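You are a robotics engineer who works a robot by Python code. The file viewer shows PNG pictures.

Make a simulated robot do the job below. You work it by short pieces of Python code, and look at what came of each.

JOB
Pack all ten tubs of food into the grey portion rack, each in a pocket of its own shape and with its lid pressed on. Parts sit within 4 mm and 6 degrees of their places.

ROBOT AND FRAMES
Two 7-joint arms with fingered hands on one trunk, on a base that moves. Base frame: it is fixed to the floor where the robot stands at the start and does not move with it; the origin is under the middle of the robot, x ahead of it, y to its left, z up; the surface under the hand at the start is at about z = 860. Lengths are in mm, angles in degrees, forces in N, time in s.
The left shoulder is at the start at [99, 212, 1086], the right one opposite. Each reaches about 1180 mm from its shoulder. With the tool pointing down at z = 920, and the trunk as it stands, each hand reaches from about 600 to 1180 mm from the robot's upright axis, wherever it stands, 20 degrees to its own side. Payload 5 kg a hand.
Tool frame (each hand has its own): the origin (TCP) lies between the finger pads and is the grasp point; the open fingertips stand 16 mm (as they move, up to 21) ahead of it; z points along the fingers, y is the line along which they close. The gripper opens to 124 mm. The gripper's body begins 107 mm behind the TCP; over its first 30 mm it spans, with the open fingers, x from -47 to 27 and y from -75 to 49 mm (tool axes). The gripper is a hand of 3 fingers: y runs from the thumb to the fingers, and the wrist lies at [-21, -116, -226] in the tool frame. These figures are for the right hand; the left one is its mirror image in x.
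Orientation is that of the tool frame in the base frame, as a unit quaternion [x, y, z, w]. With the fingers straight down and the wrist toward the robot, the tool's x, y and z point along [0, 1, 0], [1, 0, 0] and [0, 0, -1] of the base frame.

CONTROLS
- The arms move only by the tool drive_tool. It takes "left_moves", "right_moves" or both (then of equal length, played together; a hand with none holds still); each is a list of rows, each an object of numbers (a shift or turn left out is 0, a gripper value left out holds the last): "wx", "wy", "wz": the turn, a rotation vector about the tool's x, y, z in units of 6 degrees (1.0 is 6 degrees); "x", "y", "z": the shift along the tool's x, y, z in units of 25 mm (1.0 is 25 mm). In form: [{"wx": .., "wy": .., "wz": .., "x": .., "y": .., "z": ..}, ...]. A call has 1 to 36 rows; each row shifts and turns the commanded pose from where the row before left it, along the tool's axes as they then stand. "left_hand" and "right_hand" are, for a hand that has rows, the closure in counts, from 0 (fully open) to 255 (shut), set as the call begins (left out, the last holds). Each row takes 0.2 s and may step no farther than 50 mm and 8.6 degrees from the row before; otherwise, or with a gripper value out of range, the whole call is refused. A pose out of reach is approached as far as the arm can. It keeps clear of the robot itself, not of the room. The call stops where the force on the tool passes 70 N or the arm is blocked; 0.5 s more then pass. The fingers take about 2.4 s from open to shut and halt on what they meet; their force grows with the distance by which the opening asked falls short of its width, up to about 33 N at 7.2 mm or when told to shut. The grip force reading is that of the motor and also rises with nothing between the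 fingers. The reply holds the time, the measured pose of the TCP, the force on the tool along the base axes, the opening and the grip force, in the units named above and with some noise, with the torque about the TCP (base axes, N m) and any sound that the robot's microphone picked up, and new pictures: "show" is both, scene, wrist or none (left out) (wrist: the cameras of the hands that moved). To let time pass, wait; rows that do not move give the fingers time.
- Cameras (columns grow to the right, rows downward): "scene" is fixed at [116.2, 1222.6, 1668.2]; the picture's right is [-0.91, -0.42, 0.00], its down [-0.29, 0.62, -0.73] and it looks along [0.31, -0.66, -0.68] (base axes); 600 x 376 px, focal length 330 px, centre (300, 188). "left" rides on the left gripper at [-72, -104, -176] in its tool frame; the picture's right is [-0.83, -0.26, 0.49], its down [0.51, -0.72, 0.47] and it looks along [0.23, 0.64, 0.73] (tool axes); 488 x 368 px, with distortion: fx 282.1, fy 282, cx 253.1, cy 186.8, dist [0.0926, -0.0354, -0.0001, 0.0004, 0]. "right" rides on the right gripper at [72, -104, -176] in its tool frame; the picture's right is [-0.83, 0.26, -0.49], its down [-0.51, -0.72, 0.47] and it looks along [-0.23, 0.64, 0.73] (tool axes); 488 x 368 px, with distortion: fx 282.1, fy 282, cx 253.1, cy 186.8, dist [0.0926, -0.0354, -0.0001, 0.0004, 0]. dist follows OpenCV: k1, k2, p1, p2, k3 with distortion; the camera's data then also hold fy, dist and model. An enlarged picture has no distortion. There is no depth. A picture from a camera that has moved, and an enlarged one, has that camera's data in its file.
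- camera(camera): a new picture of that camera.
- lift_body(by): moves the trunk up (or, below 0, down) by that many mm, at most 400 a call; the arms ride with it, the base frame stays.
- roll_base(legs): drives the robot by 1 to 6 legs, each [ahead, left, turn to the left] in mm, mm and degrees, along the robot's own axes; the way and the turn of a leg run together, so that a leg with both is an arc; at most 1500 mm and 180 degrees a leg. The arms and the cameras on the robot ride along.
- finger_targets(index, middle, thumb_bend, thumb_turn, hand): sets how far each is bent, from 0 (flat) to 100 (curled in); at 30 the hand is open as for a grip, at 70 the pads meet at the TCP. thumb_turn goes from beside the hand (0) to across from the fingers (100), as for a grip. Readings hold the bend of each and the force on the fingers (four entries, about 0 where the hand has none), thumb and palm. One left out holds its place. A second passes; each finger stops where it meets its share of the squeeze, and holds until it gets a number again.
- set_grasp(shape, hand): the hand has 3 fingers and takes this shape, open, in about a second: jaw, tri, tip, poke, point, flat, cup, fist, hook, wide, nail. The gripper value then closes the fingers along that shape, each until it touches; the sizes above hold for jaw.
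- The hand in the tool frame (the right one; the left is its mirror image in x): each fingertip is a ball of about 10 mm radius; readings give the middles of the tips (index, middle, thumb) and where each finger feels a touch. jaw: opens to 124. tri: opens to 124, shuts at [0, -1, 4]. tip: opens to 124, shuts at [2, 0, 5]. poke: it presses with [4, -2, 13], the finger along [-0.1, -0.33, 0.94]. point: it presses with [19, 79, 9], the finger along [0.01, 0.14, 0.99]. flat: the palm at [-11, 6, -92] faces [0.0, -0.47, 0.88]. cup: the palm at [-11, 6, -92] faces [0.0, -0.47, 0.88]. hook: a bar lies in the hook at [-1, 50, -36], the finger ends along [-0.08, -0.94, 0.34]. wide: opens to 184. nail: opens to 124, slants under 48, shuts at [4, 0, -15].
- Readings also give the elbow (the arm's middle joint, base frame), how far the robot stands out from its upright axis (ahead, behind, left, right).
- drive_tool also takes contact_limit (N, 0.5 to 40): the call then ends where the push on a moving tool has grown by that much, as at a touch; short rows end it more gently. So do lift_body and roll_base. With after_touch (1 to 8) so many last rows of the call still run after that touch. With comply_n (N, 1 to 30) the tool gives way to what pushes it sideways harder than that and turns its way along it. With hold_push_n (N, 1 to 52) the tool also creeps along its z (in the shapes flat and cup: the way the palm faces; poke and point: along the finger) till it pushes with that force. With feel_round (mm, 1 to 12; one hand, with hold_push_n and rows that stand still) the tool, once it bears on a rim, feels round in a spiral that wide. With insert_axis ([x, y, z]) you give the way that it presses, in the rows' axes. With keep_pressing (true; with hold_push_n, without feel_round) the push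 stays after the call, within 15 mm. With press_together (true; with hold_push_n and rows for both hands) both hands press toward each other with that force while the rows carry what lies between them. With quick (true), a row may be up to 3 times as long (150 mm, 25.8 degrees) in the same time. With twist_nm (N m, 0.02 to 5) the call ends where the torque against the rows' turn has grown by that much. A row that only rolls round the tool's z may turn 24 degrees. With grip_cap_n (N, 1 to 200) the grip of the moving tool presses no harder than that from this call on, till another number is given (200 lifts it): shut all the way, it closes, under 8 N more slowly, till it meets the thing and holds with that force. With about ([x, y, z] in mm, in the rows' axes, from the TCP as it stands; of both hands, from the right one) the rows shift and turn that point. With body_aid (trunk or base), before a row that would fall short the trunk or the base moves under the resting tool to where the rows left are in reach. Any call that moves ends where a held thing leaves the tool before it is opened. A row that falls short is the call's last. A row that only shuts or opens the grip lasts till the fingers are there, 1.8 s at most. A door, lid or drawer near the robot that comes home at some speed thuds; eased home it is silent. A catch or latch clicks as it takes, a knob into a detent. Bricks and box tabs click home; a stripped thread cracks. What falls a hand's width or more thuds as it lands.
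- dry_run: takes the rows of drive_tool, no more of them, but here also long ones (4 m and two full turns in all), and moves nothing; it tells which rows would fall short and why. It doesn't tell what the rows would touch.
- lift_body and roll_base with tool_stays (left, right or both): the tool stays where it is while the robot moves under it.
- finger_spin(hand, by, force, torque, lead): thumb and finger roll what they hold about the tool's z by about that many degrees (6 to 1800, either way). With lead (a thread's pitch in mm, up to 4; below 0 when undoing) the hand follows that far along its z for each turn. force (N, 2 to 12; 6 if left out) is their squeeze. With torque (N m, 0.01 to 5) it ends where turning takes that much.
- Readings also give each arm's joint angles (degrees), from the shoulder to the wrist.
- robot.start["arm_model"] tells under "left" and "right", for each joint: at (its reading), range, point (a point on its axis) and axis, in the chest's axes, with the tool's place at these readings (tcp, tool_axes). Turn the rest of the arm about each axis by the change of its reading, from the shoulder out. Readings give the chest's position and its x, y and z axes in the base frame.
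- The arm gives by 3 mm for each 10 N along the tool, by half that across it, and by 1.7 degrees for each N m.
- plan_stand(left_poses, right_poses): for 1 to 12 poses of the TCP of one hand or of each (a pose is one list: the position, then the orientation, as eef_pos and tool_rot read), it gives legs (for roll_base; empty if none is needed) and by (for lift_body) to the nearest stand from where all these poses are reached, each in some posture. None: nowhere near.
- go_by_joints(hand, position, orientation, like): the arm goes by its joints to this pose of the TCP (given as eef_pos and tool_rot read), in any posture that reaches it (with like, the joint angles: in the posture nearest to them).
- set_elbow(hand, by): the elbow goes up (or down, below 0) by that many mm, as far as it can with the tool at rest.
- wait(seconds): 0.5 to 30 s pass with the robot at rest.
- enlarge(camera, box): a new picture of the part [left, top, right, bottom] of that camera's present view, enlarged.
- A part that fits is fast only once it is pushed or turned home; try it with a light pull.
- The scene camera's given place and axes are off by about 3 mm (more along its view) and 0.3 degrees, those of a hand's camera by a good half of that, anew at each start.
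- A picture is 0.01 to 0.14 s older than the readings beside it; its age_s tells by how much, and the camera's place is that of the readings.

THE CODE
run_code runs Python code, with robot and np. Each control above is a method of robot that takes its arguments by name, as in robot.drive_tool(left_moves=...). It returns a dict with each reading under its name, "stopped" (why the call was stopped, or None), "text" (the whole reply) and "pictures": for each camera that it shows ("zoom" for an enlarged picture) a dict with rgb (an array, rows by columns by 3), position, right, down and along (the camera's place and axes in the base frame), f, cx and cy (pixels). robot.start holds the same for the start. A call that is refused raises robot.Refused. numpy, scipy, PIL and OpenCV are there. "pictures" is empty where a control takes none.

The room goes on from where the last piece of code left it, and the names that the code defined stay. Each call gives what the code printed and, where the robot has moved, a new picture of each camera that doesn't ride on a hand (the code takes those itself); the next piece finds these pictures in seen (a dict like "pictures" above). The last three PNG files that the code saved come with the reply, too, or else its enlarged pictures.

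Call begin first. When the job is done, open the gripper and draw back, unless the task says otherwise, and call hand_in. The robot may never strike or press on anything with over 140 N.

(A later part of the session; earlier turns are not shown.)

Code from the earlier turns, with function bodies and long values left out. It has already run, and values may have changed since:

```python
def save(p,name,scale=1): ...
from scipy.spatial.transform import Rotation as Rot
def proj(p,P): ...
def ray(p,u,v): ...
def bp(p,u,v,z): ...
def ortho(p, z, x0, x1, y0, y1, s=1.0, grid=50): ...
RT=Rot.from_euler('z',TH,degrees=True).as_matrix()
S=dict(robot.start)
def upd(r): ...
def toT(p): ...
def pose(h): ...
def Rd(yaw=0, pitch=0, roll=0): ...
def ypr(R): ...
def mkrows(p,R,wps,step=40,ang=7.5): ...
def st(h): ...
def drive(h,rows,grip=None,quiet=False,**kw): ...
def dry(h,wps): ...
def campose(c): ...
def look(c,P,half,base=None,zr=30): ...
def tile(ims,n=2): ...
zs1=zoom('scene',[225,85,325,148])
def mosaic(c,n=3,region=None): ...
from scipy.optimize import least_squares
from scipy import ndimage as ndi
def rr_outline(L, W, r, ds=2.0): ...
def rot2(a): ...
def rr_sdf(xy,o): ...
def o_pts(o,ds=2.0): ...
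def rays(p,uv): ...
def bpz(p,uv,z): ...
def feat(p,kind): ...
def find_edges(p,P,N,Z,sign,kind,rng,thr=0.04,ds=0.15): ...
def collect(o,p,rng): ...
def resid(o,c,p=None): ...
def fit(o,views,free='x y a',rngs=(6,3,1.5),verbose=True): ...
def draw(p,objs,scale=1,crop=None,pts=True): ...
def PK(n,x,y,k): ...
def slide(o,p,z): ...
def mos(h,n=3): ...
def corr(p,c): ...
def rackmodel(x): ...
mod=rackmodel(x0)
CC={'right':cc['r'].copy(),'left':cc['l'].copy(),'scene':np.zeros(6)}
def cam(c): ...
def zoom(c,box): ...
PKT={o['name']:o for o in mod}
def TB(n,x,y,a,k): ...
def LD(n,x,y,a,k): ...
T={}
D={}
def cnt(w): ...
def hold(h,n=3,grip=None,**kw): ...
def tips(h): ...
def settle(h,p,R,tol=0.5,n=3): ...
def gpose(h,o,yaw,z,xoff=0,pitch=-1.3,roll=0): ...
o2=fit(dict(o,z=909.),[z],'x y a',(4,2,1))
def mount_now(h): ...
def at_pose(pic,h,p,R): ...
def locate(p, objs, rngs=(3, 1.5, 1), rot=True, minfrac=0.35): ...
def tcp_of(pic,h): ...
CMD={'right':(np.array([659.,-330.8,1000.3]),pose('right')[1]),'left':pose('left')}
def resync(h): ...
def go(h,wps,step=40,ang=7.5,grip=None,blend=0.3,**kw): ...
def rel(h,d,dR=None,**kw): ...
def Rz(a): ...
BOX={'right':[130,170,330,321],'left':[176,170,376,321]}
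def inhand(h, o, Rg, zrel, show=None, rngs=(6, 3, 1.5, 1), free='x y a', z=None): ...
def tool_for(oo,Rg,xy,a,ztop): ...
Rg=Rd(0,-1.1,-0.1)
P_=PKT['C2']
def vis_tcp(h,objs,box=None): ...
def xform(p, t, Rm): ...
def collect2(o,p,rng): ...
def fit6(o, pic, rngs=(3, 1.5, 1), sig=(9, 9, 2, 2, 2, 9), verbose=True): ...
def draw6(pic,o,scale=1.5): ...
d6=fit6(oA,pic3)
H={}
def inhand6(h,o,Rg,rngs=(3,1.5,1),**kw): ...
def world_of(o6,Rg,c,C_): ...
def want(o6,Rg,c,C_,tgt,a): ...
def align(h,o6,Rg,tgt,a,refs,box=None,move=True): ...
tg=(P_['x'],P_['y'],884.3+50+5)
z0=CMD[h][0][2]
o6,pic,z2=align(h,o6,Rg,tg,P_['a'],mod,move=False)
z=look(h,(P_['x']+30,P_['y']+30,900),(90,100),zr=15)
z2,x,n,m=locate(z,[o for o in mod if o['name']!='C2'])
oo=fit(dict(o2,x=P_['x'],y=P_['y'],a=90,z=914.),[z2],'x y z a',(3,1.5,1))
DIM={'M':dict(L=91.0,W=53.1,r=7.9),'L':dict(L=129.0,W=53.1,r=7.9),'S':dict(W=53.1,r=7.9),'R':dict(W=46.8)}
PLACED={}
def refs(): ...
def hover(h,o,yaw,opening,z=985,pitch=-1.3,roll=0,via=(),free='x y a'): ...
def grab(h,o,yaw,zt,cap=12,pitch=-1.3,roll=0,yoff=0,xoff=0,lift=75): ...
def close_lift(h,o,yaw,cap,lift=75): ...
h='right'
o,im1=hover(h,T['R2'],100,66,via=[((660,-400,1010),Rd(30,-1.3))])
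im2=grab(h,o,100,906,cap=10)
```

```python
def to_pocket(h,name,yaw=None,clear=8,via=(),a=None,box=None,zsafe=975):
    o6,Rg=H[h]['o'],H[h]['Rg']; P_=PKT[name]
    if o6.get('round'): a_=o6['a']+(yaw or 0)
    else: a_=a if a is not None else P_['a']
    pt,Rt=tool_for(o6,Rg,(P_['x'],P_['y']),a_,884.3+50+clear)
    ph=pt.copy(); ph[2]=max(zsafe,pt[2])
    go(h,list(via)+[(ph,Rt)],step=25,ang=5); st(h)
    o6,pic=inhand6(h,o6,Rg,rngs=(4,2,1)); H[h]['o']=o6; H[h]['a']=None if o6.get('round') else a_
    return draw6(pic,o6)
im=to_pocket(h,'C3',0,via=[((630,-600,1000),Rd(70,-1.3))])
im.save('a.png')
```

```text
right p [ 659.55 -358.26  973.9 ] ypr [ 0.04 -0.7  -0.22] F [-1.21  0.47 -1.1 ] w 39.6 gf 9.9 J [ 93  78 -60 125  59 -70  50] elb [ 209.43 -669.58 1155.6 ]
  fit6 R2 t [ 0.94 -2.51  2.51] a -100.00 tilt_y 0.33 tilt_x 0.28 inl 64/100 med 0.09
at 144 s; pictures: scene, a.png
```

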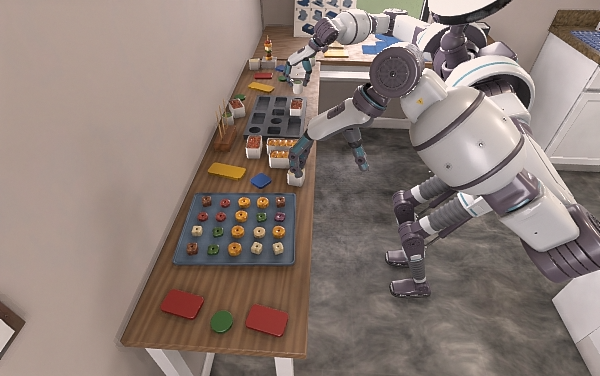

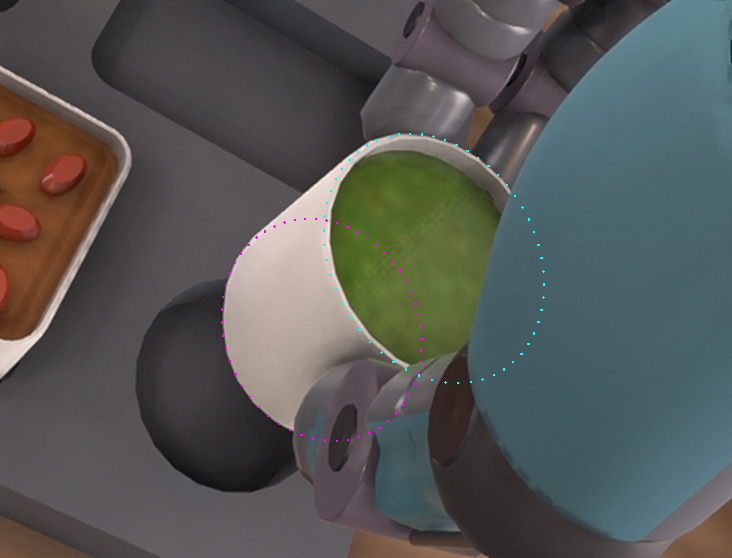

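```python
def insert(h,name,box=None,clear=5):
    o6,Rg,a=H[h]['o'],H[h]['Rg'],H[h]['a']; P_=PKT[name]
    q=CMD[h]; d,dR,tw,Rw=want(o6,Rg,q[0],q[1],(P_['x'],P_['y'],885+50+clear+6),a)
    rel(h,d*[1,1,0],dR,quiet=True); rel(h,d*[0,0,1],step=8,contact_limit=4,quiet=True)
    tg=(P_['x'],P_['y'],884.3+50+clear)
    o6,pic,z2=align(h,o6,Rg,tg,a,refs(),box)
    z0=CMD[h][0][2]
    r=rel(h,(0,0,-(clear+27)),step=1.5,contact_limit=5,quiet=True); dn=z0-pose(h)[0][2]; print('down %.1f (floor at ~%.0f)'%(dn,clear+20))
    hold(h,3); st(h); print(S[h+'_mean force'])
    return dn>clear+17,[draw(z2,refs(),1.5),draw6(pic,o6)]
def release(h,name,opening,up=85):
    o6=H[h]['o']; P_=PKT[name]
    rel(h,(0,0,-0.8),quiet=True); hold(h,3,cnt(opening)); print(S[h+'_grip_width'],S[h+'_finger forces'],S[h+'_mean force'])
    r=rel(h,(0,0,24),step=4,contact_limit=3,quiet=True)
    if r['stopped']: return None
    rel(h,(0,0,up-24),step=25,quiet=True)
    PLACED[name]=dict({k:v for k,v in o6.items() if k not in('Rm','t6')},x=P_['x'],y=P_['y'],a=90.,z=914.5)
    z=zoom(h,[40,110,340,336] if h=='right' else [166,110,466,336]); z2,x,n,m=locate(z,refs()); print(x,n,m)
    oo=fit(PLACED[name],[z2],'x y a',(3,1.5,1)); oo.pop('_C'); print('  off pocket',oo['x']-P_['x'],oo['y']-P_['y']); PLACED[name]=oo
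    return draw(z2,[oo]+refs(),1.5)
ok,ims=insert(h,'C3')
if ok: ims.append(release(h,'C3',54))
tile(ims).save('a.png')
```

```text
fit6 R2 t [ 0.92 -2.53  2.48] a -100.01 tilt_y 0.39 tilt_x 0.30 inl 62/100 med 0.10
  vis: n 5 med 0.05 corr [-0.66 -0.59 -1.86  0.24 -0.21  0.09]
  obj at [ 658.93 -360.92  943.89] err [ 0.01 -0.6   4.59] rot fix [-0.39  0.17  0.  ] move [-0.01  0.58 -4.6 ] vis-cmd [ 0.02 -0.56 -2.07]
STOPPED: stopped in row 20 (right hand): the force on the tool changed by as much as was asked; the commanded pose now lies on the row's line, as far along as the tool got
down 26.7 (floor at ~25)
right p [ 659.12 -357.98  912.2 ] ypr [ 0.21 -1.63 -0.56] F [0.39 0.17 0.8 ] w 40.0 gf 10.2 J [ 87  78 -62 125  52 -65  53] elb [ 203.98 -671.96 1141.8 ]
[-0.17, 0.42, 0.85]
55.0 [0.1, 0.0, 0.1, 0.1, 0.0, 0.1] [0.2, 0.15, 0.64]
[-0.35 -1.57 -1.58  0.23 -0.26  0.16] 5 0.05695045325580139
R2 x=658.8 y=-360.3 z=914.5 a=90.0 W=46.8 r=8.0 | inl ['64/72'] med 0.19
  off pocket -0.09837640306534468 0.03002166787985061
at 157 s; pictures: scene, a.png
```

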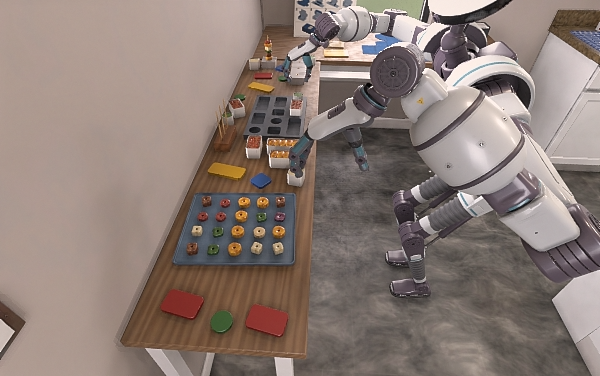

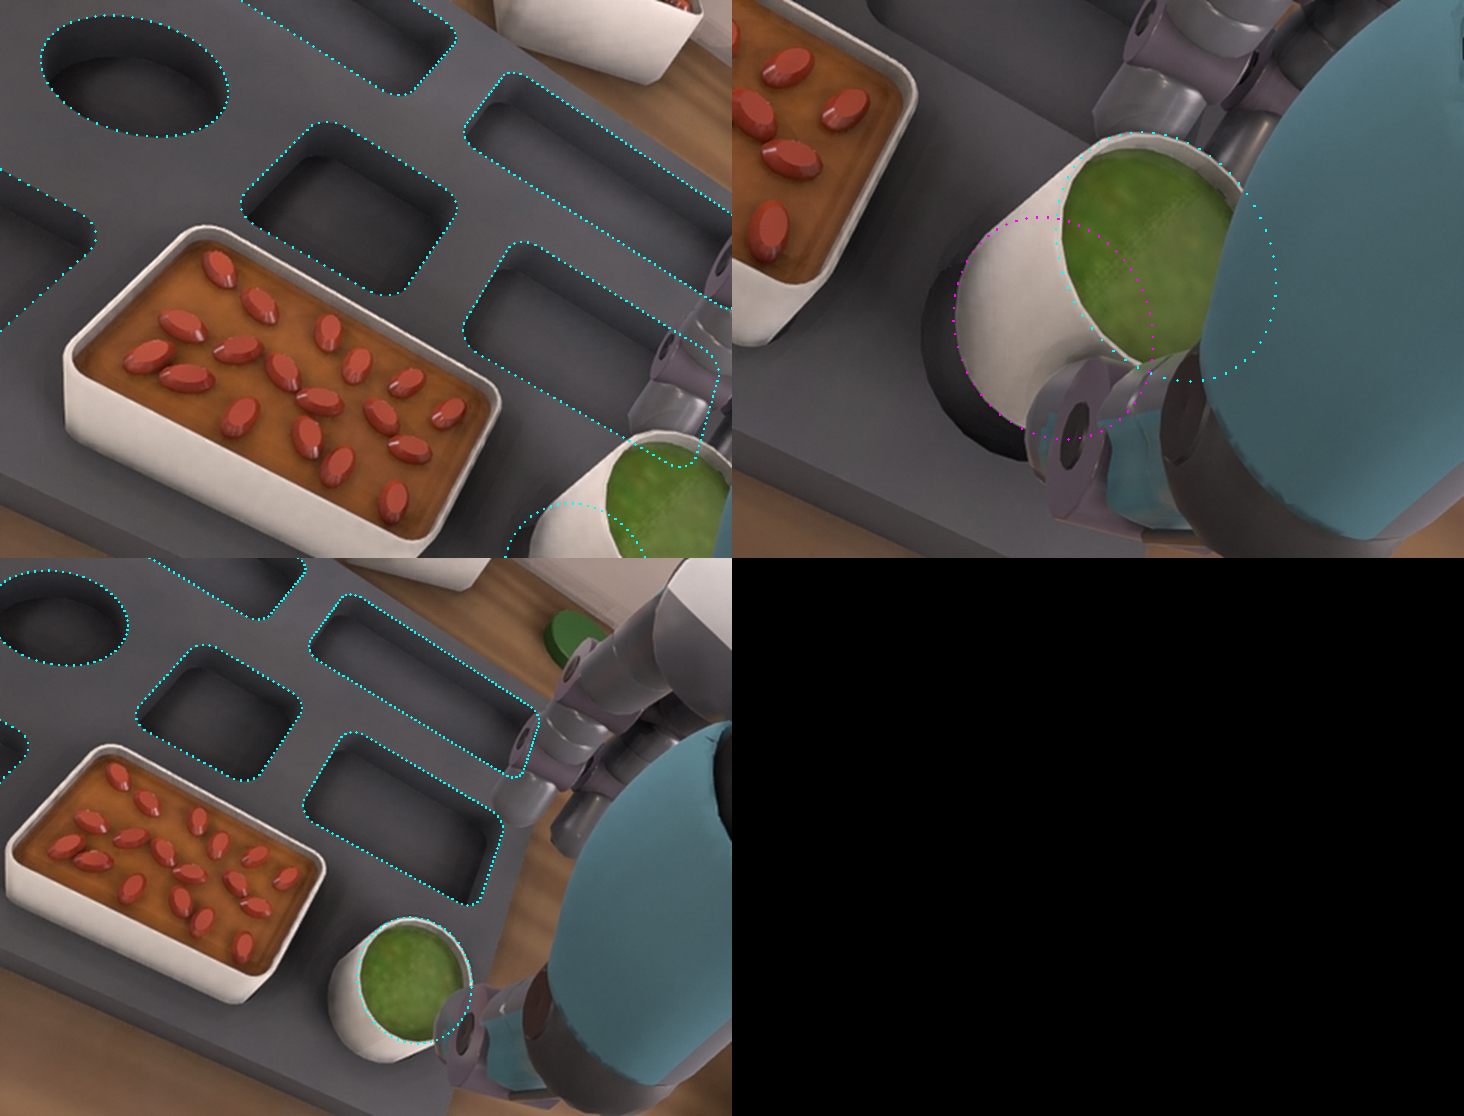

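```python
LDIM={'M':dict(L=98.5,W=60.5,r=11.6),'L':dict(L=136.4,W=60.5,r=11.6),'S':dict(W=60.5,r=11.6),'R':dict(W=53.9)}
for o in D.values():
    o.pop('_C',None); o.update(LDIM[o['kind']]); o['z']=871.; o['h']=11.
o,im1=hover(h,D['G2'],70,72,z=950,via=[((700,-480,1000),Rd(40,-1.3))])
zz=look(h,(o['x'],o['y'],871),35,zr=11)
oo=fit(o,[zz],'x y W h',(3,1.5,1))
tile([im1,draw(zz,[oo],1.5)]).save('a.png')
```

```text
right p [ 761.27 -635.05  948.8 ] ypr [69.97 -1.15  0.1 ] F [-0.3  -0.21  0.5 ] w 70.0 gf 0.1 J [ 98  62 -54  53 110 -92 -80] elb [ 322.28 -619.5  1126.6 ]
G2 x=760.1 y=-635.7 z=871.0 a=4.0 W=53.9 r=10.0 h=11.0 | inl ['76/84'] med 0.09
G2 x=759.9 y=-635.6 z=871.0 a=4.0 W=53.5 r=10.0 h=11.5 | inl ['75/84'] med 0.07
at 160 s; pictures: scene, a.png
```

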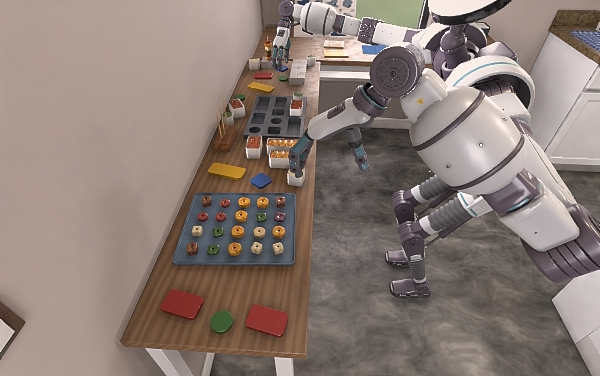

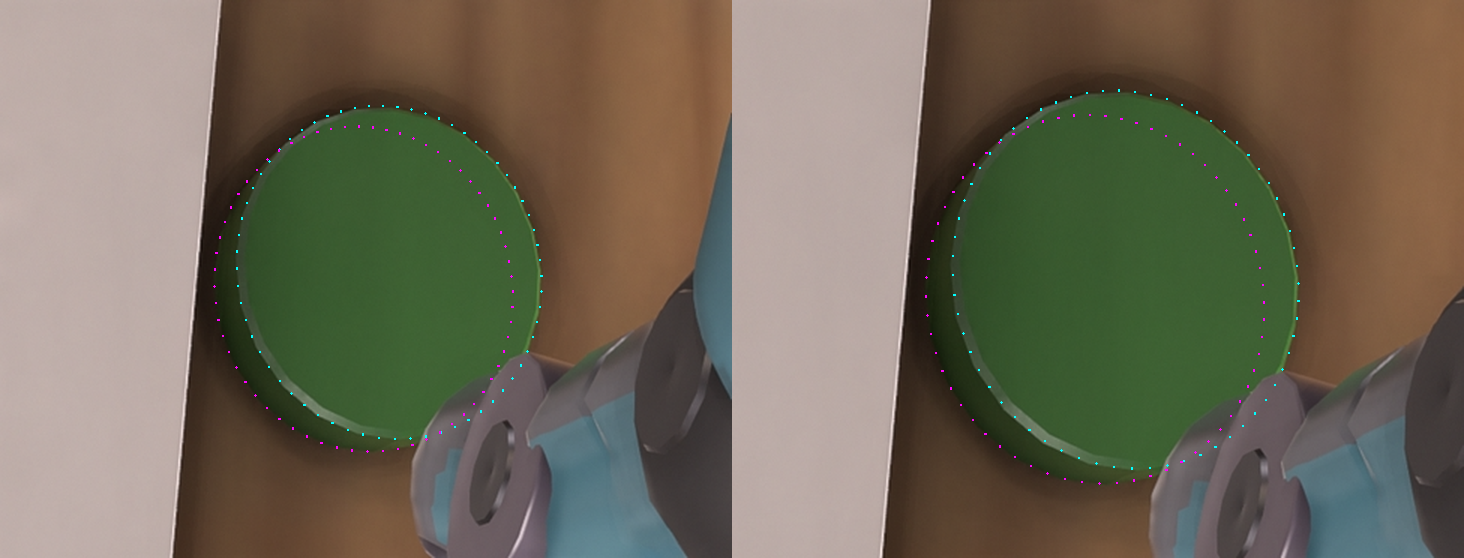

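```python
for d_ in D.values(): d_['z']=871.7; d_['h']=11.7
o.update(z=871.7,h=11.7,W=53.6)
def grab_lid(h,o,yaw,cap=8,pitch=-1.3,roll=0,yoff=0,xoff=0,lift=75,z0=882):
    p,R=gpose(h,o,yaw,z0,xoff=xoff,pitch=pitch,roll=roll); p=p+R[:,1]*yoff
    go(h,[(p+[0,0,22],R)],step=20,quiet=True); r=go(h,[(p,R)],step=4,contact_limit=3,blend=0,quiet=True)
    if r['stopped']: st(h); return None
    r=rel(h,(0,0,-12),step=0.7,contact_limit=2.2,quiet=True); st(h); print('tips',tips(h)[:,2])
    if tips(h)[:,2].min()>873: return None
    return close_lift(h,o,yaw,cap,lift)
im2=grab_lid(h,o,70)
im2.save('a.png')
```

```text
STOPPED: stopped in row 13 (right hand): the force on the tool changed by as much as was asked; the commanded pose now lies on the row's line, as far along as the tool got
right p [ 758.13 -634.57  876.3 ] ypr [69.97 -1.03  0.1 ] F [ 0.19 -0.07  0.4 ] w 72.2 gf 0.0 J [ 94  62 -55  52 112 -87 -84] elb [ 315.39 -620.35 1102.5 ]
tips [872.74 872.2  871.94]
right p [ 758.03 -634.54  876.8 ] ypr [69.98 -1.03 -0.01] F [ 0.41 -0.59  1.5 ] w 43.5 gf 8.1 J [ 94  62 -55  52 112 -87 -84] elb [ 315.39 -620.35 1102.5 ]
[4.9, 3.0, 0.0, 0.0, 8.5, 0.0] [[7.0, 21.8, 4.6], [-12.4, 23.1, 7.7], [-2.5, -29.6, 5.8]]
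G2 x=-2.8 y=-5.2 z=-4.6 a=-66.0 W=53.6 r=10.0 h=11.7 | inl ['28/84'] med 0.33
weight [-0.03, -0.13, -0.02] [5.5, 2.3, 0.0, 0.0, 7.4, 0.1]
  fit6 G2 t [-1.81 -3.74 -5.59] a -66.01 tilt_y 2.08 tilt_x 0.61 inl 39/84 med 0.09
at 173 s; pictures: scene, a.png
```

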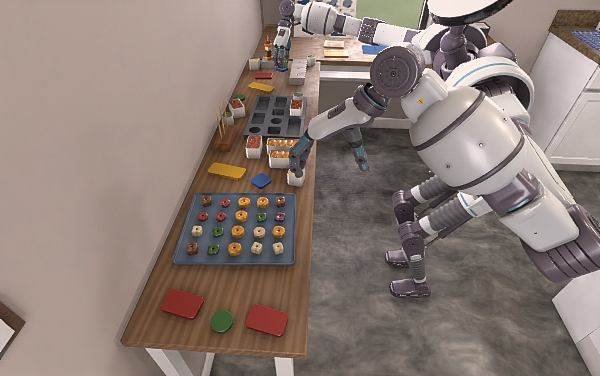

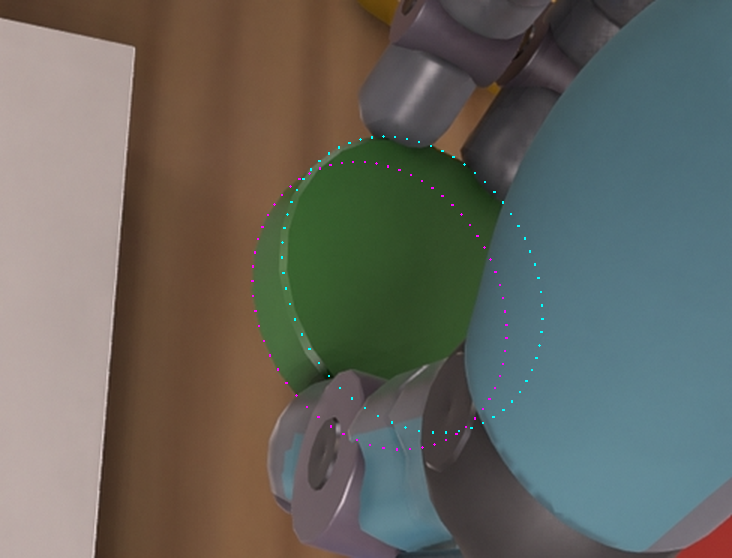

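```python
def feat(p,kind):
    key='_g'+kind
    if key not in p:
        im=p['rgb'].astype(np.float32)+4; R_,G_,B_=im[...,0],im[...,1],im[...,2]; s=R_+G_+B_
        f={'lum':lambda:np.log(s),'white':lambda:np.log(im.min(2))*0.5+1.5*im.min(2)/im.max(2),
           'green':lambda:np.clip(6*(G_-np.maximum(R_,B_))/s,-0.2,0.7),'blue':lambda:np.clip(5*(B_-np.maximum(R_,G_))/s,0.1,0.9),
           'red':lambda:np.clip(3*(R_-2*G_+B_)/s,0.15,0.95),'yellow':lambda:np.clip(4*(np.minimum(G_,R_)-B_)/s,0.2,1.2)}[kind]()
        f=ndi.gaussian_filter(f,0.7); f[ndi.binary_dilation(p['rgb'].sum(2)==0,iterations=4)]=np.nan
        p[key]=f
    return p[key]
def fit6m(o,pics,rngs=(3,1.5,1),sig=(9,9,2,2,2,9),verbose=True,wts=None):
    o0=dict(o,x=0.,y=0.,z=0.,a=0.); t0=np.array([o['x'],o['y'],o['z']]); R_0=o.get('Rm',Rz(o['a'])); x=np.zeros(6); sig=np.array(sig,float)
    for pic in pics:
        for k in('lum','white') if o['mode']=='tub' else (o['col'],): feat(pic,k)
    if o.get('round'): sig[5]=0.01
    wts=wts or [1]*len(pics)
    P6=lambda x:(t0+x[:3],Rot.from_rotvec(np.radians(x[3:])).as_matrix()@R_0)
    for rng in rngs:
        C=[collect2(o0,xform(pic,*P6(x)),rng*(1 if w==1 else 1.5)) for pic,w in zip(pics,wts)]
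        s=least_squares(lambda x:np.r_[np.concatenate([w*resid(o0,c,xform(pic,*P6(x))) for c,pic,w in zip(C,pics,wts)]),np.repeat(x/sig*0.1,6)],x,loss='cauchy',f_scale=max(0.2,rng/5)); x=s.x
    t,Rm=P6(x); e=Rot.from_matrix(Rm).as_euler('zyx',degrees=True); rs=[np.abs(resid(o0,c,xform(pic,*P6(x)))) for c,pic in zip(C,pics)]
    if verbose: print('  fit6m',o.get('name'),'t',t,'a %.2f tilt_y %.2f tilt_x %.2f'%tuple(e),['%d/%d %.2f'%((r_<.5).sum(),c['n'],np.median(r_) if len(r_) else -1) for r_,c in zip(rs,C)])
    return dict(o,x=t[0],y=t[1],z=t[2],a=e[0],Rm=Rm,t6=t,tilt=e[1:])
# calibrate the scene camera on the rack (picture of the empty rack)
zs=zs1
for k in list(zs):
    if k.startswith('_'): zs.pop(k)
zs2_,x,n,m=locate(zs,mod,rngs=(6,4,2.5,2)); print(x,n,m)
M0=np.stack([zs['right'],zs['down'],zs['along']],1); M1=np.stack([zs2_['right'],zs2_['down'],zs2_['along']],1)
CC['scene']=np.r_[M0.T@x[:3],np.degrees(Rot.from_matrix(M0.T@M1).as_rotvec())]; sc=cam('scene')
o6,Rg=H[h]['o'],H[h]['Rg']; tb=PLACED['C3']
pt,Rt=tool_for(o6,Rg,(tb['x'],tb['y']),o6['a'],914.5+11.7+6)
go(h,[((700,-480,985),Rd(35,-1.3)),(pt+[0,0,35],Rt)],step=25,ang=5); rel(h,(0,0,-35),step=8,contact_limit=3); st(h)
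o6b,pic=inhand6(h,o6,Rg); c,C_,z2=vis_tcp(h,refs())
tw,Rw=world_of(o6b,Rg,c,C_); print(tw)
picw=at_pose(pic,h,c,C_); zsc=look('scene',tw,40,sc,30)
ow=fit6m(dict(o6b,x=tw[0],y=tw[1],z=tw[2],Rm=Rw),[picw,zsc],wts=[1,0.5])
tile([draw6(picw,ow),draw6(zsc,ow,2).crop((300,100,1000,650))]).save('a.png')
```

```text
[-2.6  -3.64 -3.9  -0.03  0.18  0.25] 10 0.10258152135241616
right p [ 660.49 -356.69  936.4 ] ypr [-0.05 -1.27  0.17] F [-0.56  0.22 -0.1 ] w 43.9 gf 8.3 J [ 90  78 -61 125  55 -67  52] elb [ 208.85 -670.21 1139.7 ]
  fit6 G2 t [-1.06 -4.44 -6.51] a -66.01 tilt_y 1.86 tilt_x 1.74 inl 39/84 med 0.11
  vis: n 5 med 0.05 corr [-0.57 -1.23 -1.51  0.25 -0.25  0.12]
[ 658.92 -361.2   928.32]
  fit6m G2 t [ 658.4  -360.98  929.26] a -65.93 tilt_y 0.80 tilt_x 1.21 ['37/84 0.10', '47/84 0.43']
at 179 s; pictures: scene, a.png
```

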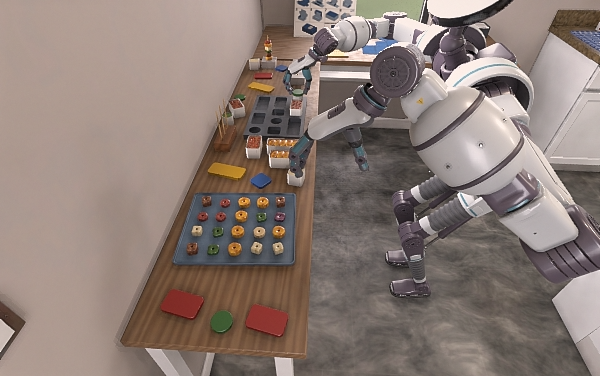

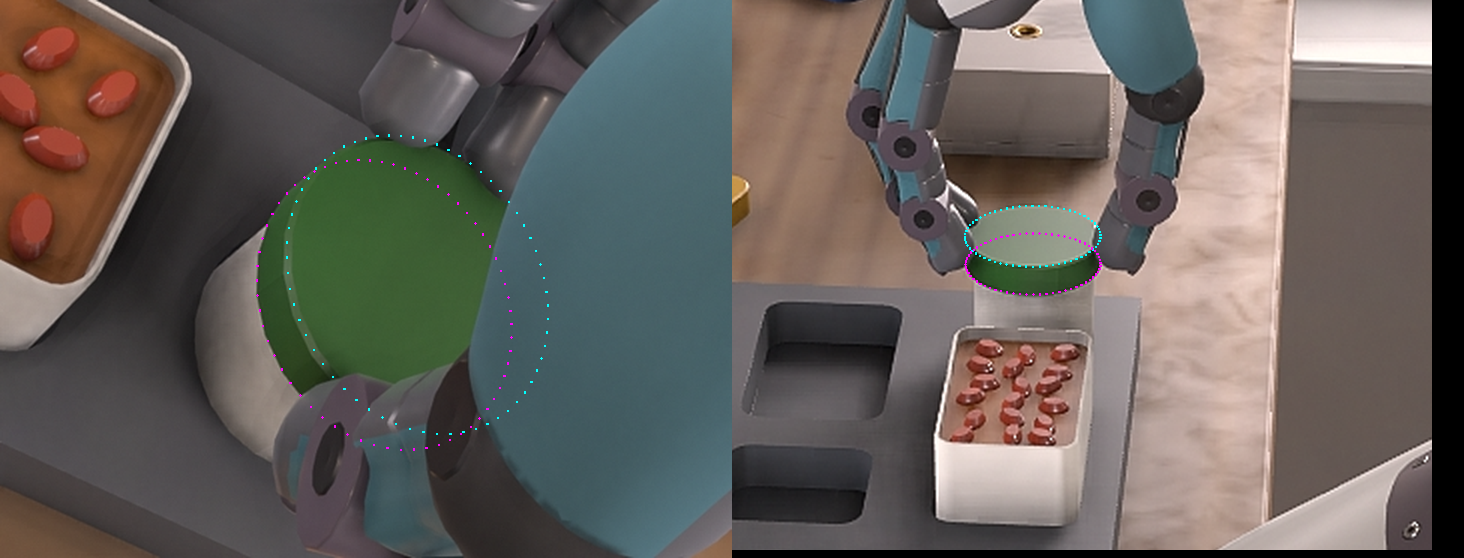

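```python
def fix_to(h,ow,c,tgt,a):
    Rw=ow['Rm']; cur=np.degrees(np.arctan2(Rw[1,0],Rw[0,0]))
    dR=Rz(cur if a is None else a)@Rw.T
    d=np.asarray(tgt,float)-dR@(ow['t6']-c)-c
    print('  move',d,'rot',np.degrees(Rot.from_matrix(dR).as_rotvec())); rel(h,d,dR,quiet=True); return d,dR
fix_to(h,ow,c,(tb['x'],tb['y'],914.5+11.7+2),None)
z0=CMD[h][0][2]
for i in range(14):
    r=drive(h,[dict(z=1/25),{},{}]); CMD[h]=(CMD[h][0]+CMD[h][1][:,2],CMD[h][1])
    F=RT.T@np.array(S[h+'_mean force']); print(i+1,'F',F,'z',round(pose(h)[0][2]-z0,1),S[h+'_grip_width'],S[h+'_finger forces'])
    if F[2]>5: break
zsc=look('scene',tw,40,sc,30); pic=zoom(h,BOX[h])
tile([draw(pic,[],1.5),draw(zsc,[],2).crop((300,100,1000,650))]).save('a.png')
```

```text
move [ 0.35  0.81 -1.13] rot [-1.21 -0.8  -0.  ]
1 F [0.1  0.21 0.05] z -2.6 43.9 [4.8, 2.6, 0.1, 0.0, 7.2, 0.0]
2 F [0.1  0.25 0.12] z -2.5 44.0 [5.1, 2.5, 0.1, 0.0, 7.4, 0.0]
3 F [-0.01 -0.08  1.19] z -3.0 44.0 [5.2, 2.5, 0.0, 0.1, 7.6, 0.0]
4 F [-0.98 -0.34  2.24] z -3.5 43.9 [5.2, 2.5, 0.0, 0.0, 7.8, 0.1]
5 F [-0.   -0.33  2.97] z -4.5 44.3 [5.2, 2.4, 0.0, 0.1, 8.1, 0.0]
6 F [-0.37  0.29  3.74] z -4.8 44.3 [5.4, 2.4, 0.1, 0.1, 8.2, 0.1]
7 F [-0.82  0.51  2.78] z -8.2 44.3 [5.3, 2.2, 0.1, 0.1, 7.1, 0.1]
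8 F [-0.33  0.1   0.28] z -8.3 44.3 [5.3, 2.3, 0.1, 0.0, 7.0, 0.0]
9 F [-0.54  0.21  0.25] z -9.1 44.3 [5.2, 2.4, 0.0, 0.0, 7.2, 0.0]
10 F [-0.06  0.2   0.75] z -11.3 43.7 [5.1, 2.6, 0.0, 0.1, 7.1, 0.0]
11 F [0.42 0.49 2.01] z -11.6 43.9 [5.0, 3.2, 0.1, 0.1, 7.4, 0.0]
12 F [0.15 0.13 3.4 ] z -11.8 43.9 [5.0, 3.8, 0.0, 0.1, 7.8, 0.0]
13 F [0.02 0.76 4.99] z -11.8 43.8 [5.1, 4.0, 0.0, 0.0, 8.2, 0.0]
14 F [0.48 0.21 6.11] z -11.9 43.8 [5.1, 4.1, 0.1, 0.0, 7.9, 0.1]
at 189 s; pictures: scene, a.png
```

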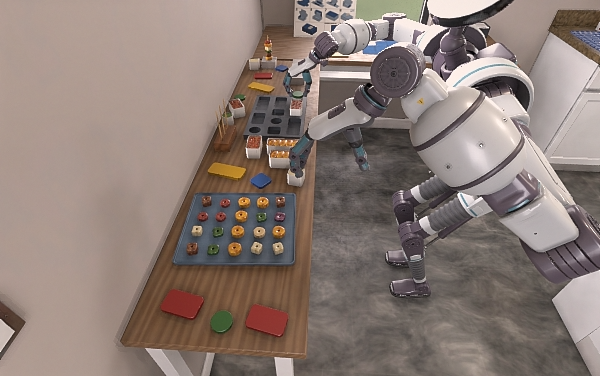

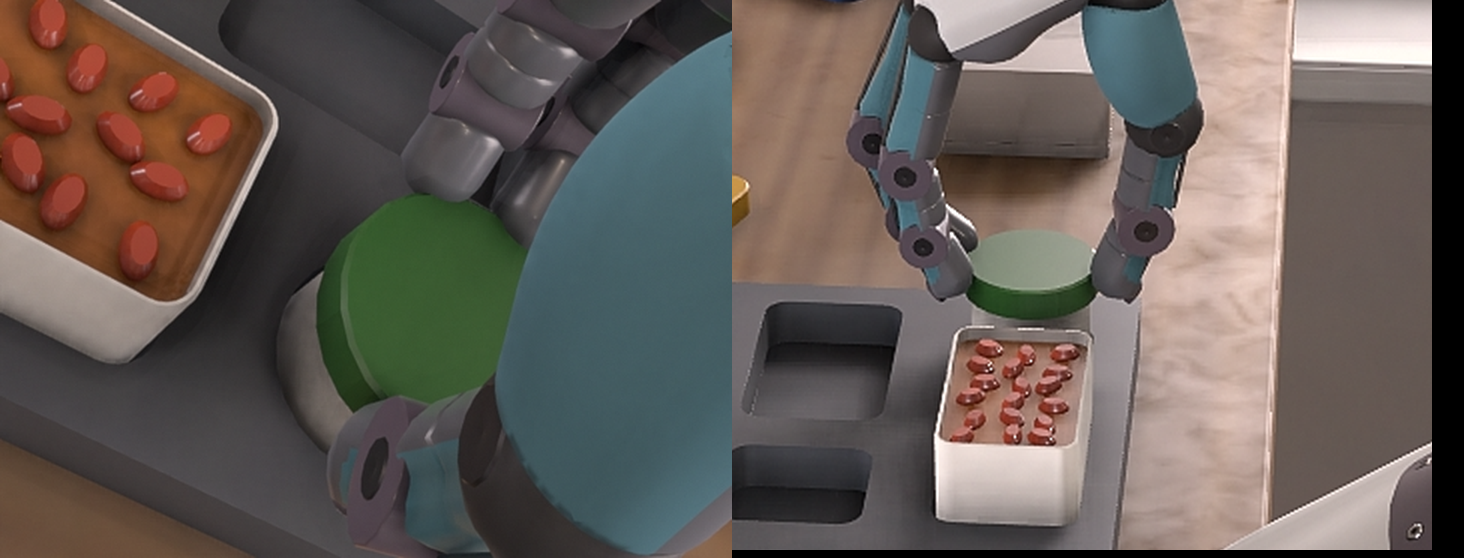

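```python
def lid_world(h,guess,rngs=(3,1.5,1),sig=(9,9,2,2,2,9)):
    c,C_,z2=vis_tcp(h,refs())
    b=at_pose(cam(h),h,c,C_); P=np.array([guess['x'],guess['y'],guess['z']])
    pic=at_pose(look(h,P,(36,max(36,guess.get('L',60)/2+4)),base=b,zr=8),h,c,C_)
    zsc=look('scene',P,40,sc,30)
    ow=fit6m(guess,[pic,zsc],rngs,sig,wts=[1,0.5])
    return ow,c,[draw6(pic,ow),draw6(zsc,ow,2).crop((250,100,980,650))]
g=dict(ow,x=tb['x'],y=tb['y'],z=918.5); g.pop('Rm')
ow2,c,ims=lid_world(h,g)
hold(h,3,255,grip_cap_n=16); print(S[h+'_mean force'],S[h+'_finger forces'])
for i in range(10):
    r=drive(h,[dict(z=1/25),{},{}]); CMD[h]=(CMD[h][0]+CMD[h][1][:,2],CMD[h][1])
    F=RT.T@np.array(S[h+'_mean force']); print(i+1,'F',F,'z',round(pose(h)[0][2]-z0,1),S[h+'_grip_width'],S[h+'_finger forces'],[k for k in r if 'sound' in k or 'heard' in k])
    if F[2]>17: break
ow3,c,ims2=lid_world(h,ow2)
tile(ims+ims2).save('a.png')
```

```text
vis: n 4 med 0.05 corr [-0.48 -1.62 -2.1   0.17 -0.23  0.05]
  fit6m G2 t [ 659.19 -360.71  919.09] a -65.94 tilt_y 0.50 tilt_x 0.65 ['35/84 0.12', '55/84 0.42']
[-0.26, 0.41, 6.41] [10.6, 7.5, 0.1, 0.0, 15.9, 0.0]
1 F [ 0.55 -0.03  7.34] z -11.8 41.6 [10.4, 7.9, 0.0, 0.0, 16.0, 0.0] []
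2 F [0.61 0.89 9.64] z -11.9 41.6 [10.9, 7.9, 0.0, 0.1, 16.6, 0.1] []
3 F [ 0.07  0.96 11.62] z -12.1 41.9 [11.0, 8.2, 0.0, 0.1, 16.7, 0.1] []
4 F [-0.25  0.85 12.91] z -12.8 41.9 [11.3, 8.5, 0.0, 0.0, 17.5, 0.0] []
5 F [ 0.56  0.78 14.88] z -13.0 41.9 [11.3, 9.0, 0.0, 0.1, 17.6, 0.0] []
6 F [ 0.22  1.07 16.79] z -13.2 41.9 [11.6, 9.5, 0.1, 0.1, 18.0, 0.1] []
7 F [ 0.42  0.45 17.13] z -13.2 41.9 [11.6, 9.5, 0.0, 0.0, 17.8, 0.1] []
  vis: n 4 med 0.06 corr [-0.13 -2.12 -0.51  0.28 -0.18  0.11]
  fit6m G2 t [ 659.16 -360.9   918.97] a -65.94 tilt_y 0.44 tilt_x 0.74 ['34/84 0.10', '52/84 0.44']
at 195 s; pictures: scene, a.png
```

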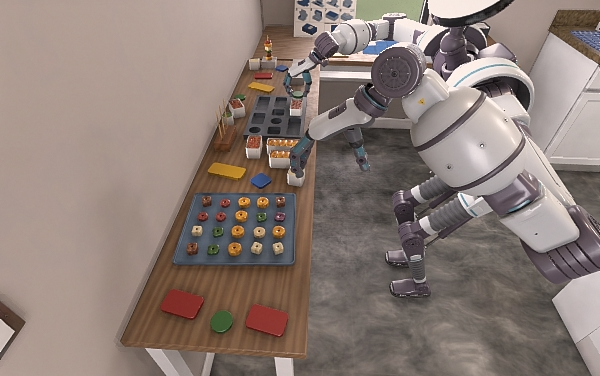

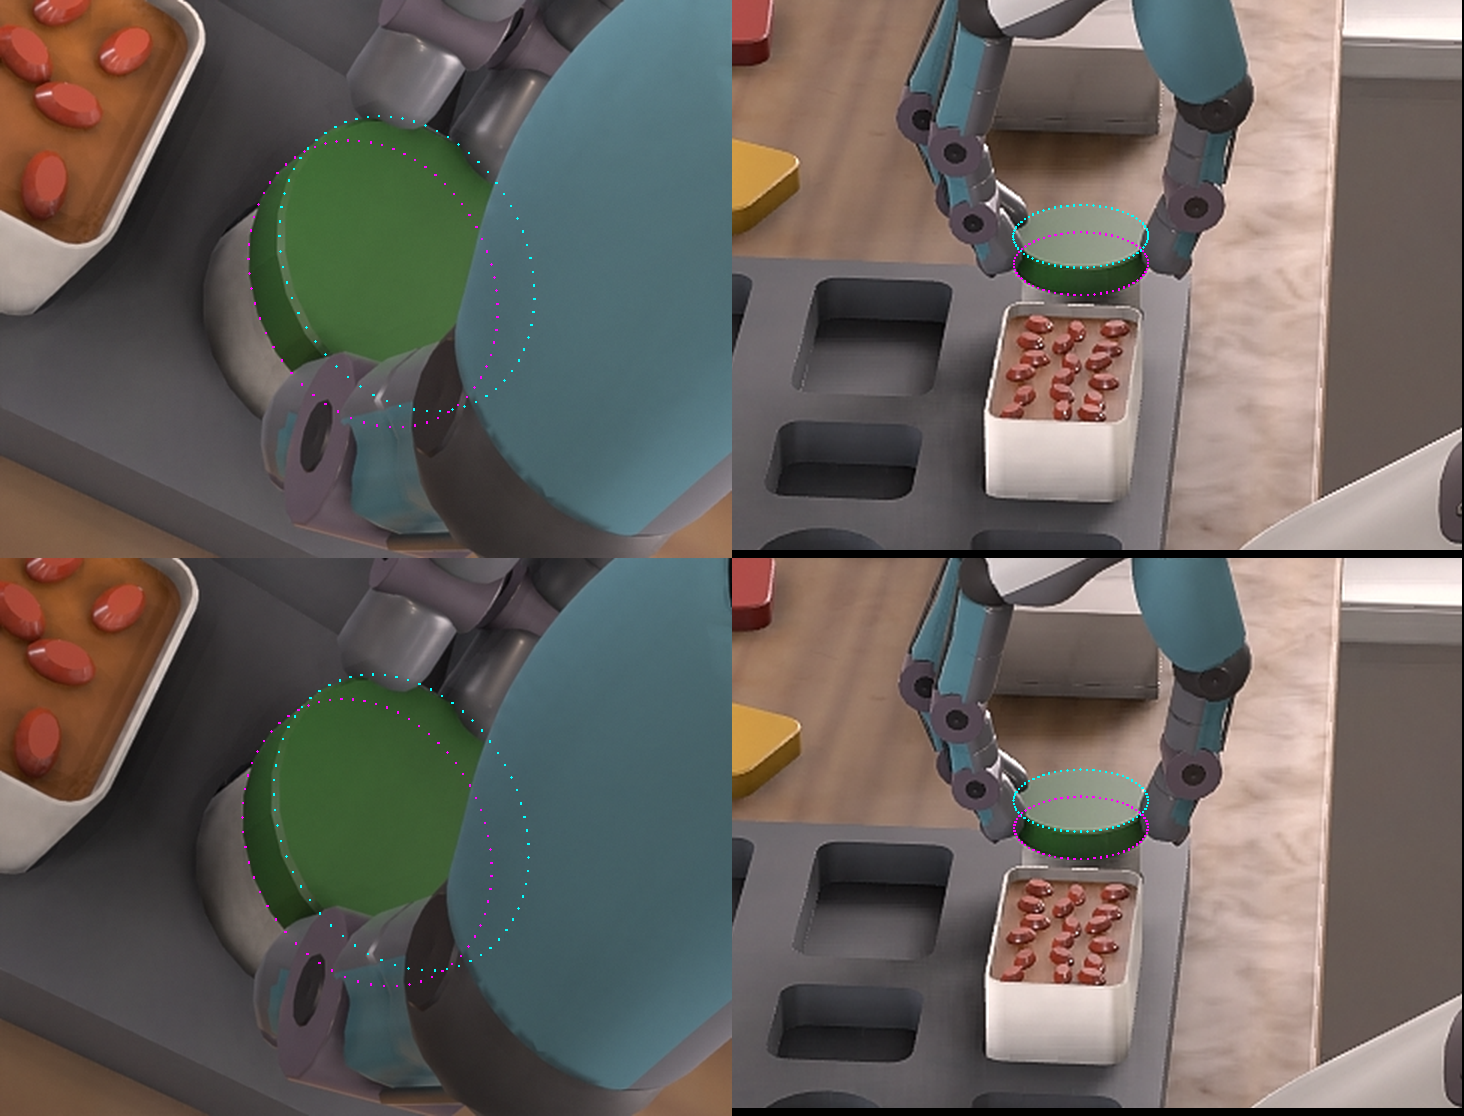

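```python
zb=[int(v) for v in (258,88,330,133)]
a0=zoom(h,BOX[h]); s0=look('scene',(659,-360,915),40,sc,30)
hold(h,2,255,grip_cap_n=10)
r=rel(h,(0,0,11),step=2); r=hold(h,6); print(S[h+'_mean force'],pose(h)[0][2]-z0)
r=rel(h,(0,0,9),step=2); r=hold(h,6); print(S[h+'_mean force'],pose(h)[0][2]-z0)
a1=zoom(h,BOX[h]); s1=look('scene',(659,-360,915),40,sc,30)
tile([draw(a0,[],1.5),draw(s0,[],2).crop((250,100,980,650)),draw(a1,[],1.5),draw(s1,[],2).crop((250,100,980,650))]).save('a.png')
```

```text
[-0.42, 0.0, 1.21] -10.208894327111011
[-0.03, 0.03, -0.96] -1.8088943271109201
at 201 s; pictures: scene, a.png
```

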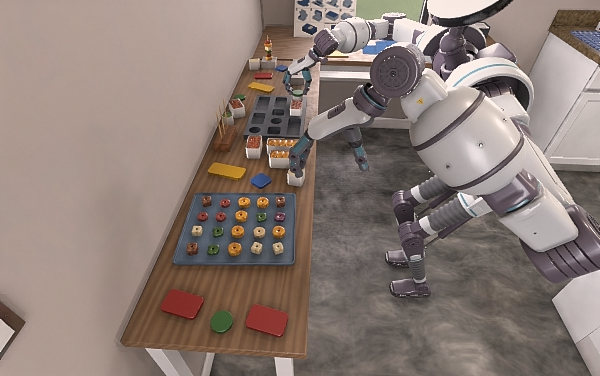

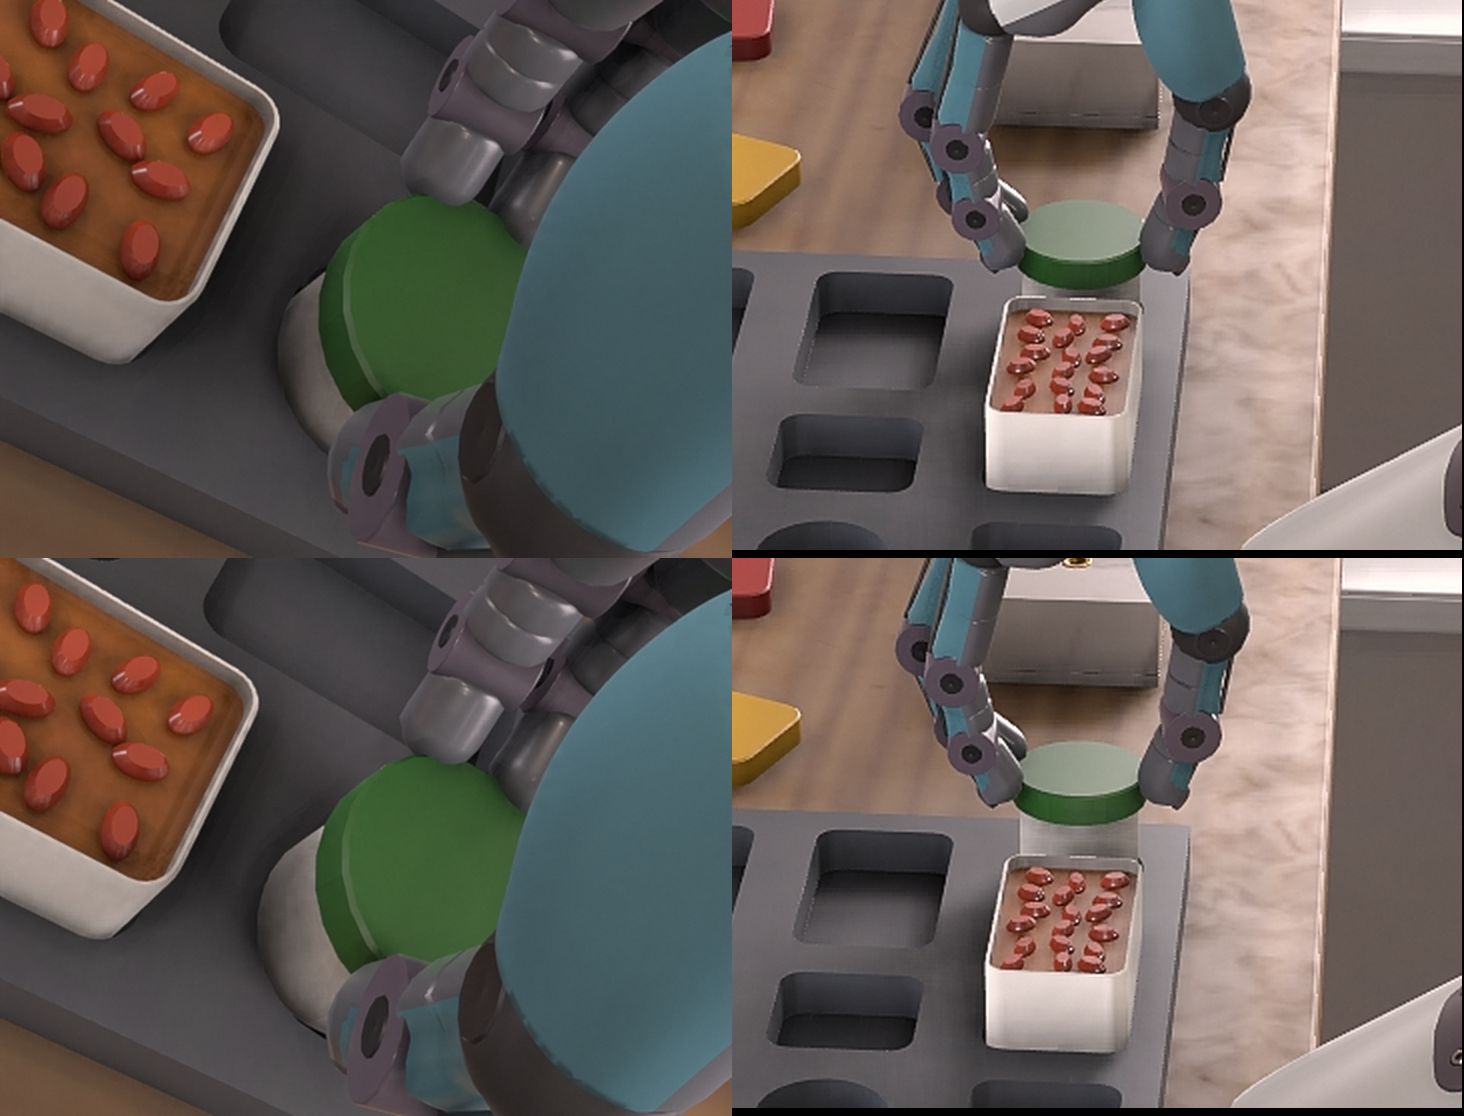

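```python
upd(robot.wait(seconds=3)); print(S[h+'_mean force'])
r=rel(h,(0,0,-14),step=1,contact_limit=4); hold(h,3); print(S[h+'_mean force'],pose(h)[0][2]-z0)
hold(h,3,cnt(60)); print(S[h+'_grip_width'],S[h+'_finger forces'])
rel(h,(0,0,30),step=5,contact_limit=3)
hold(h,3,250,grip_cap_n=10); print(S[h+'_grip_width'],S[h+'_fingertips'])
go(h,[((tb['x'],tb['y']+2,940),Rd(0,0))]); 
r=rel(h,(0,0,-12),step=1,contact_limit=3); print('touch at tcp z',pose(h)[0][2],tips(h)[:,2])
for i in range(16):
    r=drive(h,[dict(z=1/25),{},{}]); CMD[h]=(CMD[h][0]+CMD[h][1][:,2],CMD[h][1])
    F=RT.T@np.array(S[h+'_mean force']); print(i+1,'F',F,'z',round(pose(h)[0][2],1),S[h+'_finger forces'])
    if F[2]>27: break
rel(h,(0,0,20),step=5); rel(h,(0,0,50),step=25,grip=cnt(70))
g=dict(ow3); ow4,c,ims=lid_world(h,g)
tile(ims).save('a.png')
```

```text
[-0.01, -0.04, -0.95]
STOPPED: stopped in row 13 (right hand): the force on the tool changed by as much as was asked; the commanded pose now lies on the row's line, as far along as the tool got
[-0.11, 0.48, 1.41] -10.508894327110966
61.2 [0.0, 0.0, 0.0, 0.0, 0.0, 0.0]
1.5 [[8.3, 10.4, 4.7], [-15.1, 11.4, 4.5], [0.0, -11.7, 4.0]]
STOPPED: stopped in row 4 (right hand): the force on the tool changed by as much as was asked; the commanded pose now lies on the row's line, as far along as the tool got
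touch at tcp z 938.0 [933.24 933.57 934.71]
1 F [-0.21 -0.02  2.13] z 937.9 [0.2, 0.0, 0.0, 0.1, 2.2, 0.1]
2 F [-0.3   0.36  4.12] z 937.5 [0.5, 0.0, 0.0, 0.0, 3.8, 0.0]
3 F [-0.1   0.94  5.69] z 937.4 [0.9, 0.1, 0.0, 0.0, 5.4, 0.0]
4 F [ 0.37 -0.19  6.68] z 935.6 [7.5, 0.1, 0.1, 0.1, 0.0, 0.0]
5 F [ 0.81 -0.31  8.55] z 937.9 [3.6, 0.0, 0.1, 0.0, 5.4, 0.0]
6 F [ 0.93 -0.23  9.99] z 938.0 [1.4, 0.1, 0.0, 0.1, 8.7, 0.0]
7 F [ 0.3   0.74 13.28] z 937.9 [5.6, 0.1, 0.1, 0.0, 7.3, 0.0]
8 F [-1.25  0.7  13.68] z 937.6 [2.0, 0.0, 0.0, 0.0, 13.0, 0.0]
9 F [-1.37 -0.62 15.3 ] z 937.1 [4.3, 0.0, 0.1, 0.1, 10.6, 0.0]
10 F [-2.07  0.28 17.51] z 937.4 [2.9, 0.0, 0.0, 0.0, 15.6, 0.0]
11 F [-2.16  0.05 19.62] z 937.7 [4.1, 0.1, 0.0, 0.1, 15.9, 0.0]
12 F [-1.41 -0.02 20.49] z 937.5 [3.8, 0.1, 0.0, 0.1, 16.8, 0.0]
13 F [-1.07 -0.23 22.33] z 937.1 [5.3, 0.1, 0.0, 0.0, 18.1, 0.1]
14 F [-1.11 -0.22 25.62] z 937.6 [0.2, 0.0, 0.0, 0.0, 25.2, 0.0]
15 F [-0.55 -0.32 26.88] z 937.6 [3.1, 0.1, 0.0, 0.0, 24.1, 0.1]
16 F [-1.59 -0.46 28.47] z 935.8 [6.1, 0.2, 0.1, 0.0, 22.0, 0.0]
  vis: n 5 med 0.06 corr [-1.22 -1.91 -2.02  0.27 -0.26  0.21]
  fit6m G2 t [ 659.36 -361.65  919.09] a -65.93 tilt_y 0.14 tilt_x 0.87 ['69/84 0.09', '69/84 0.30']
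at 234 s; pictures: scene, a.png
```

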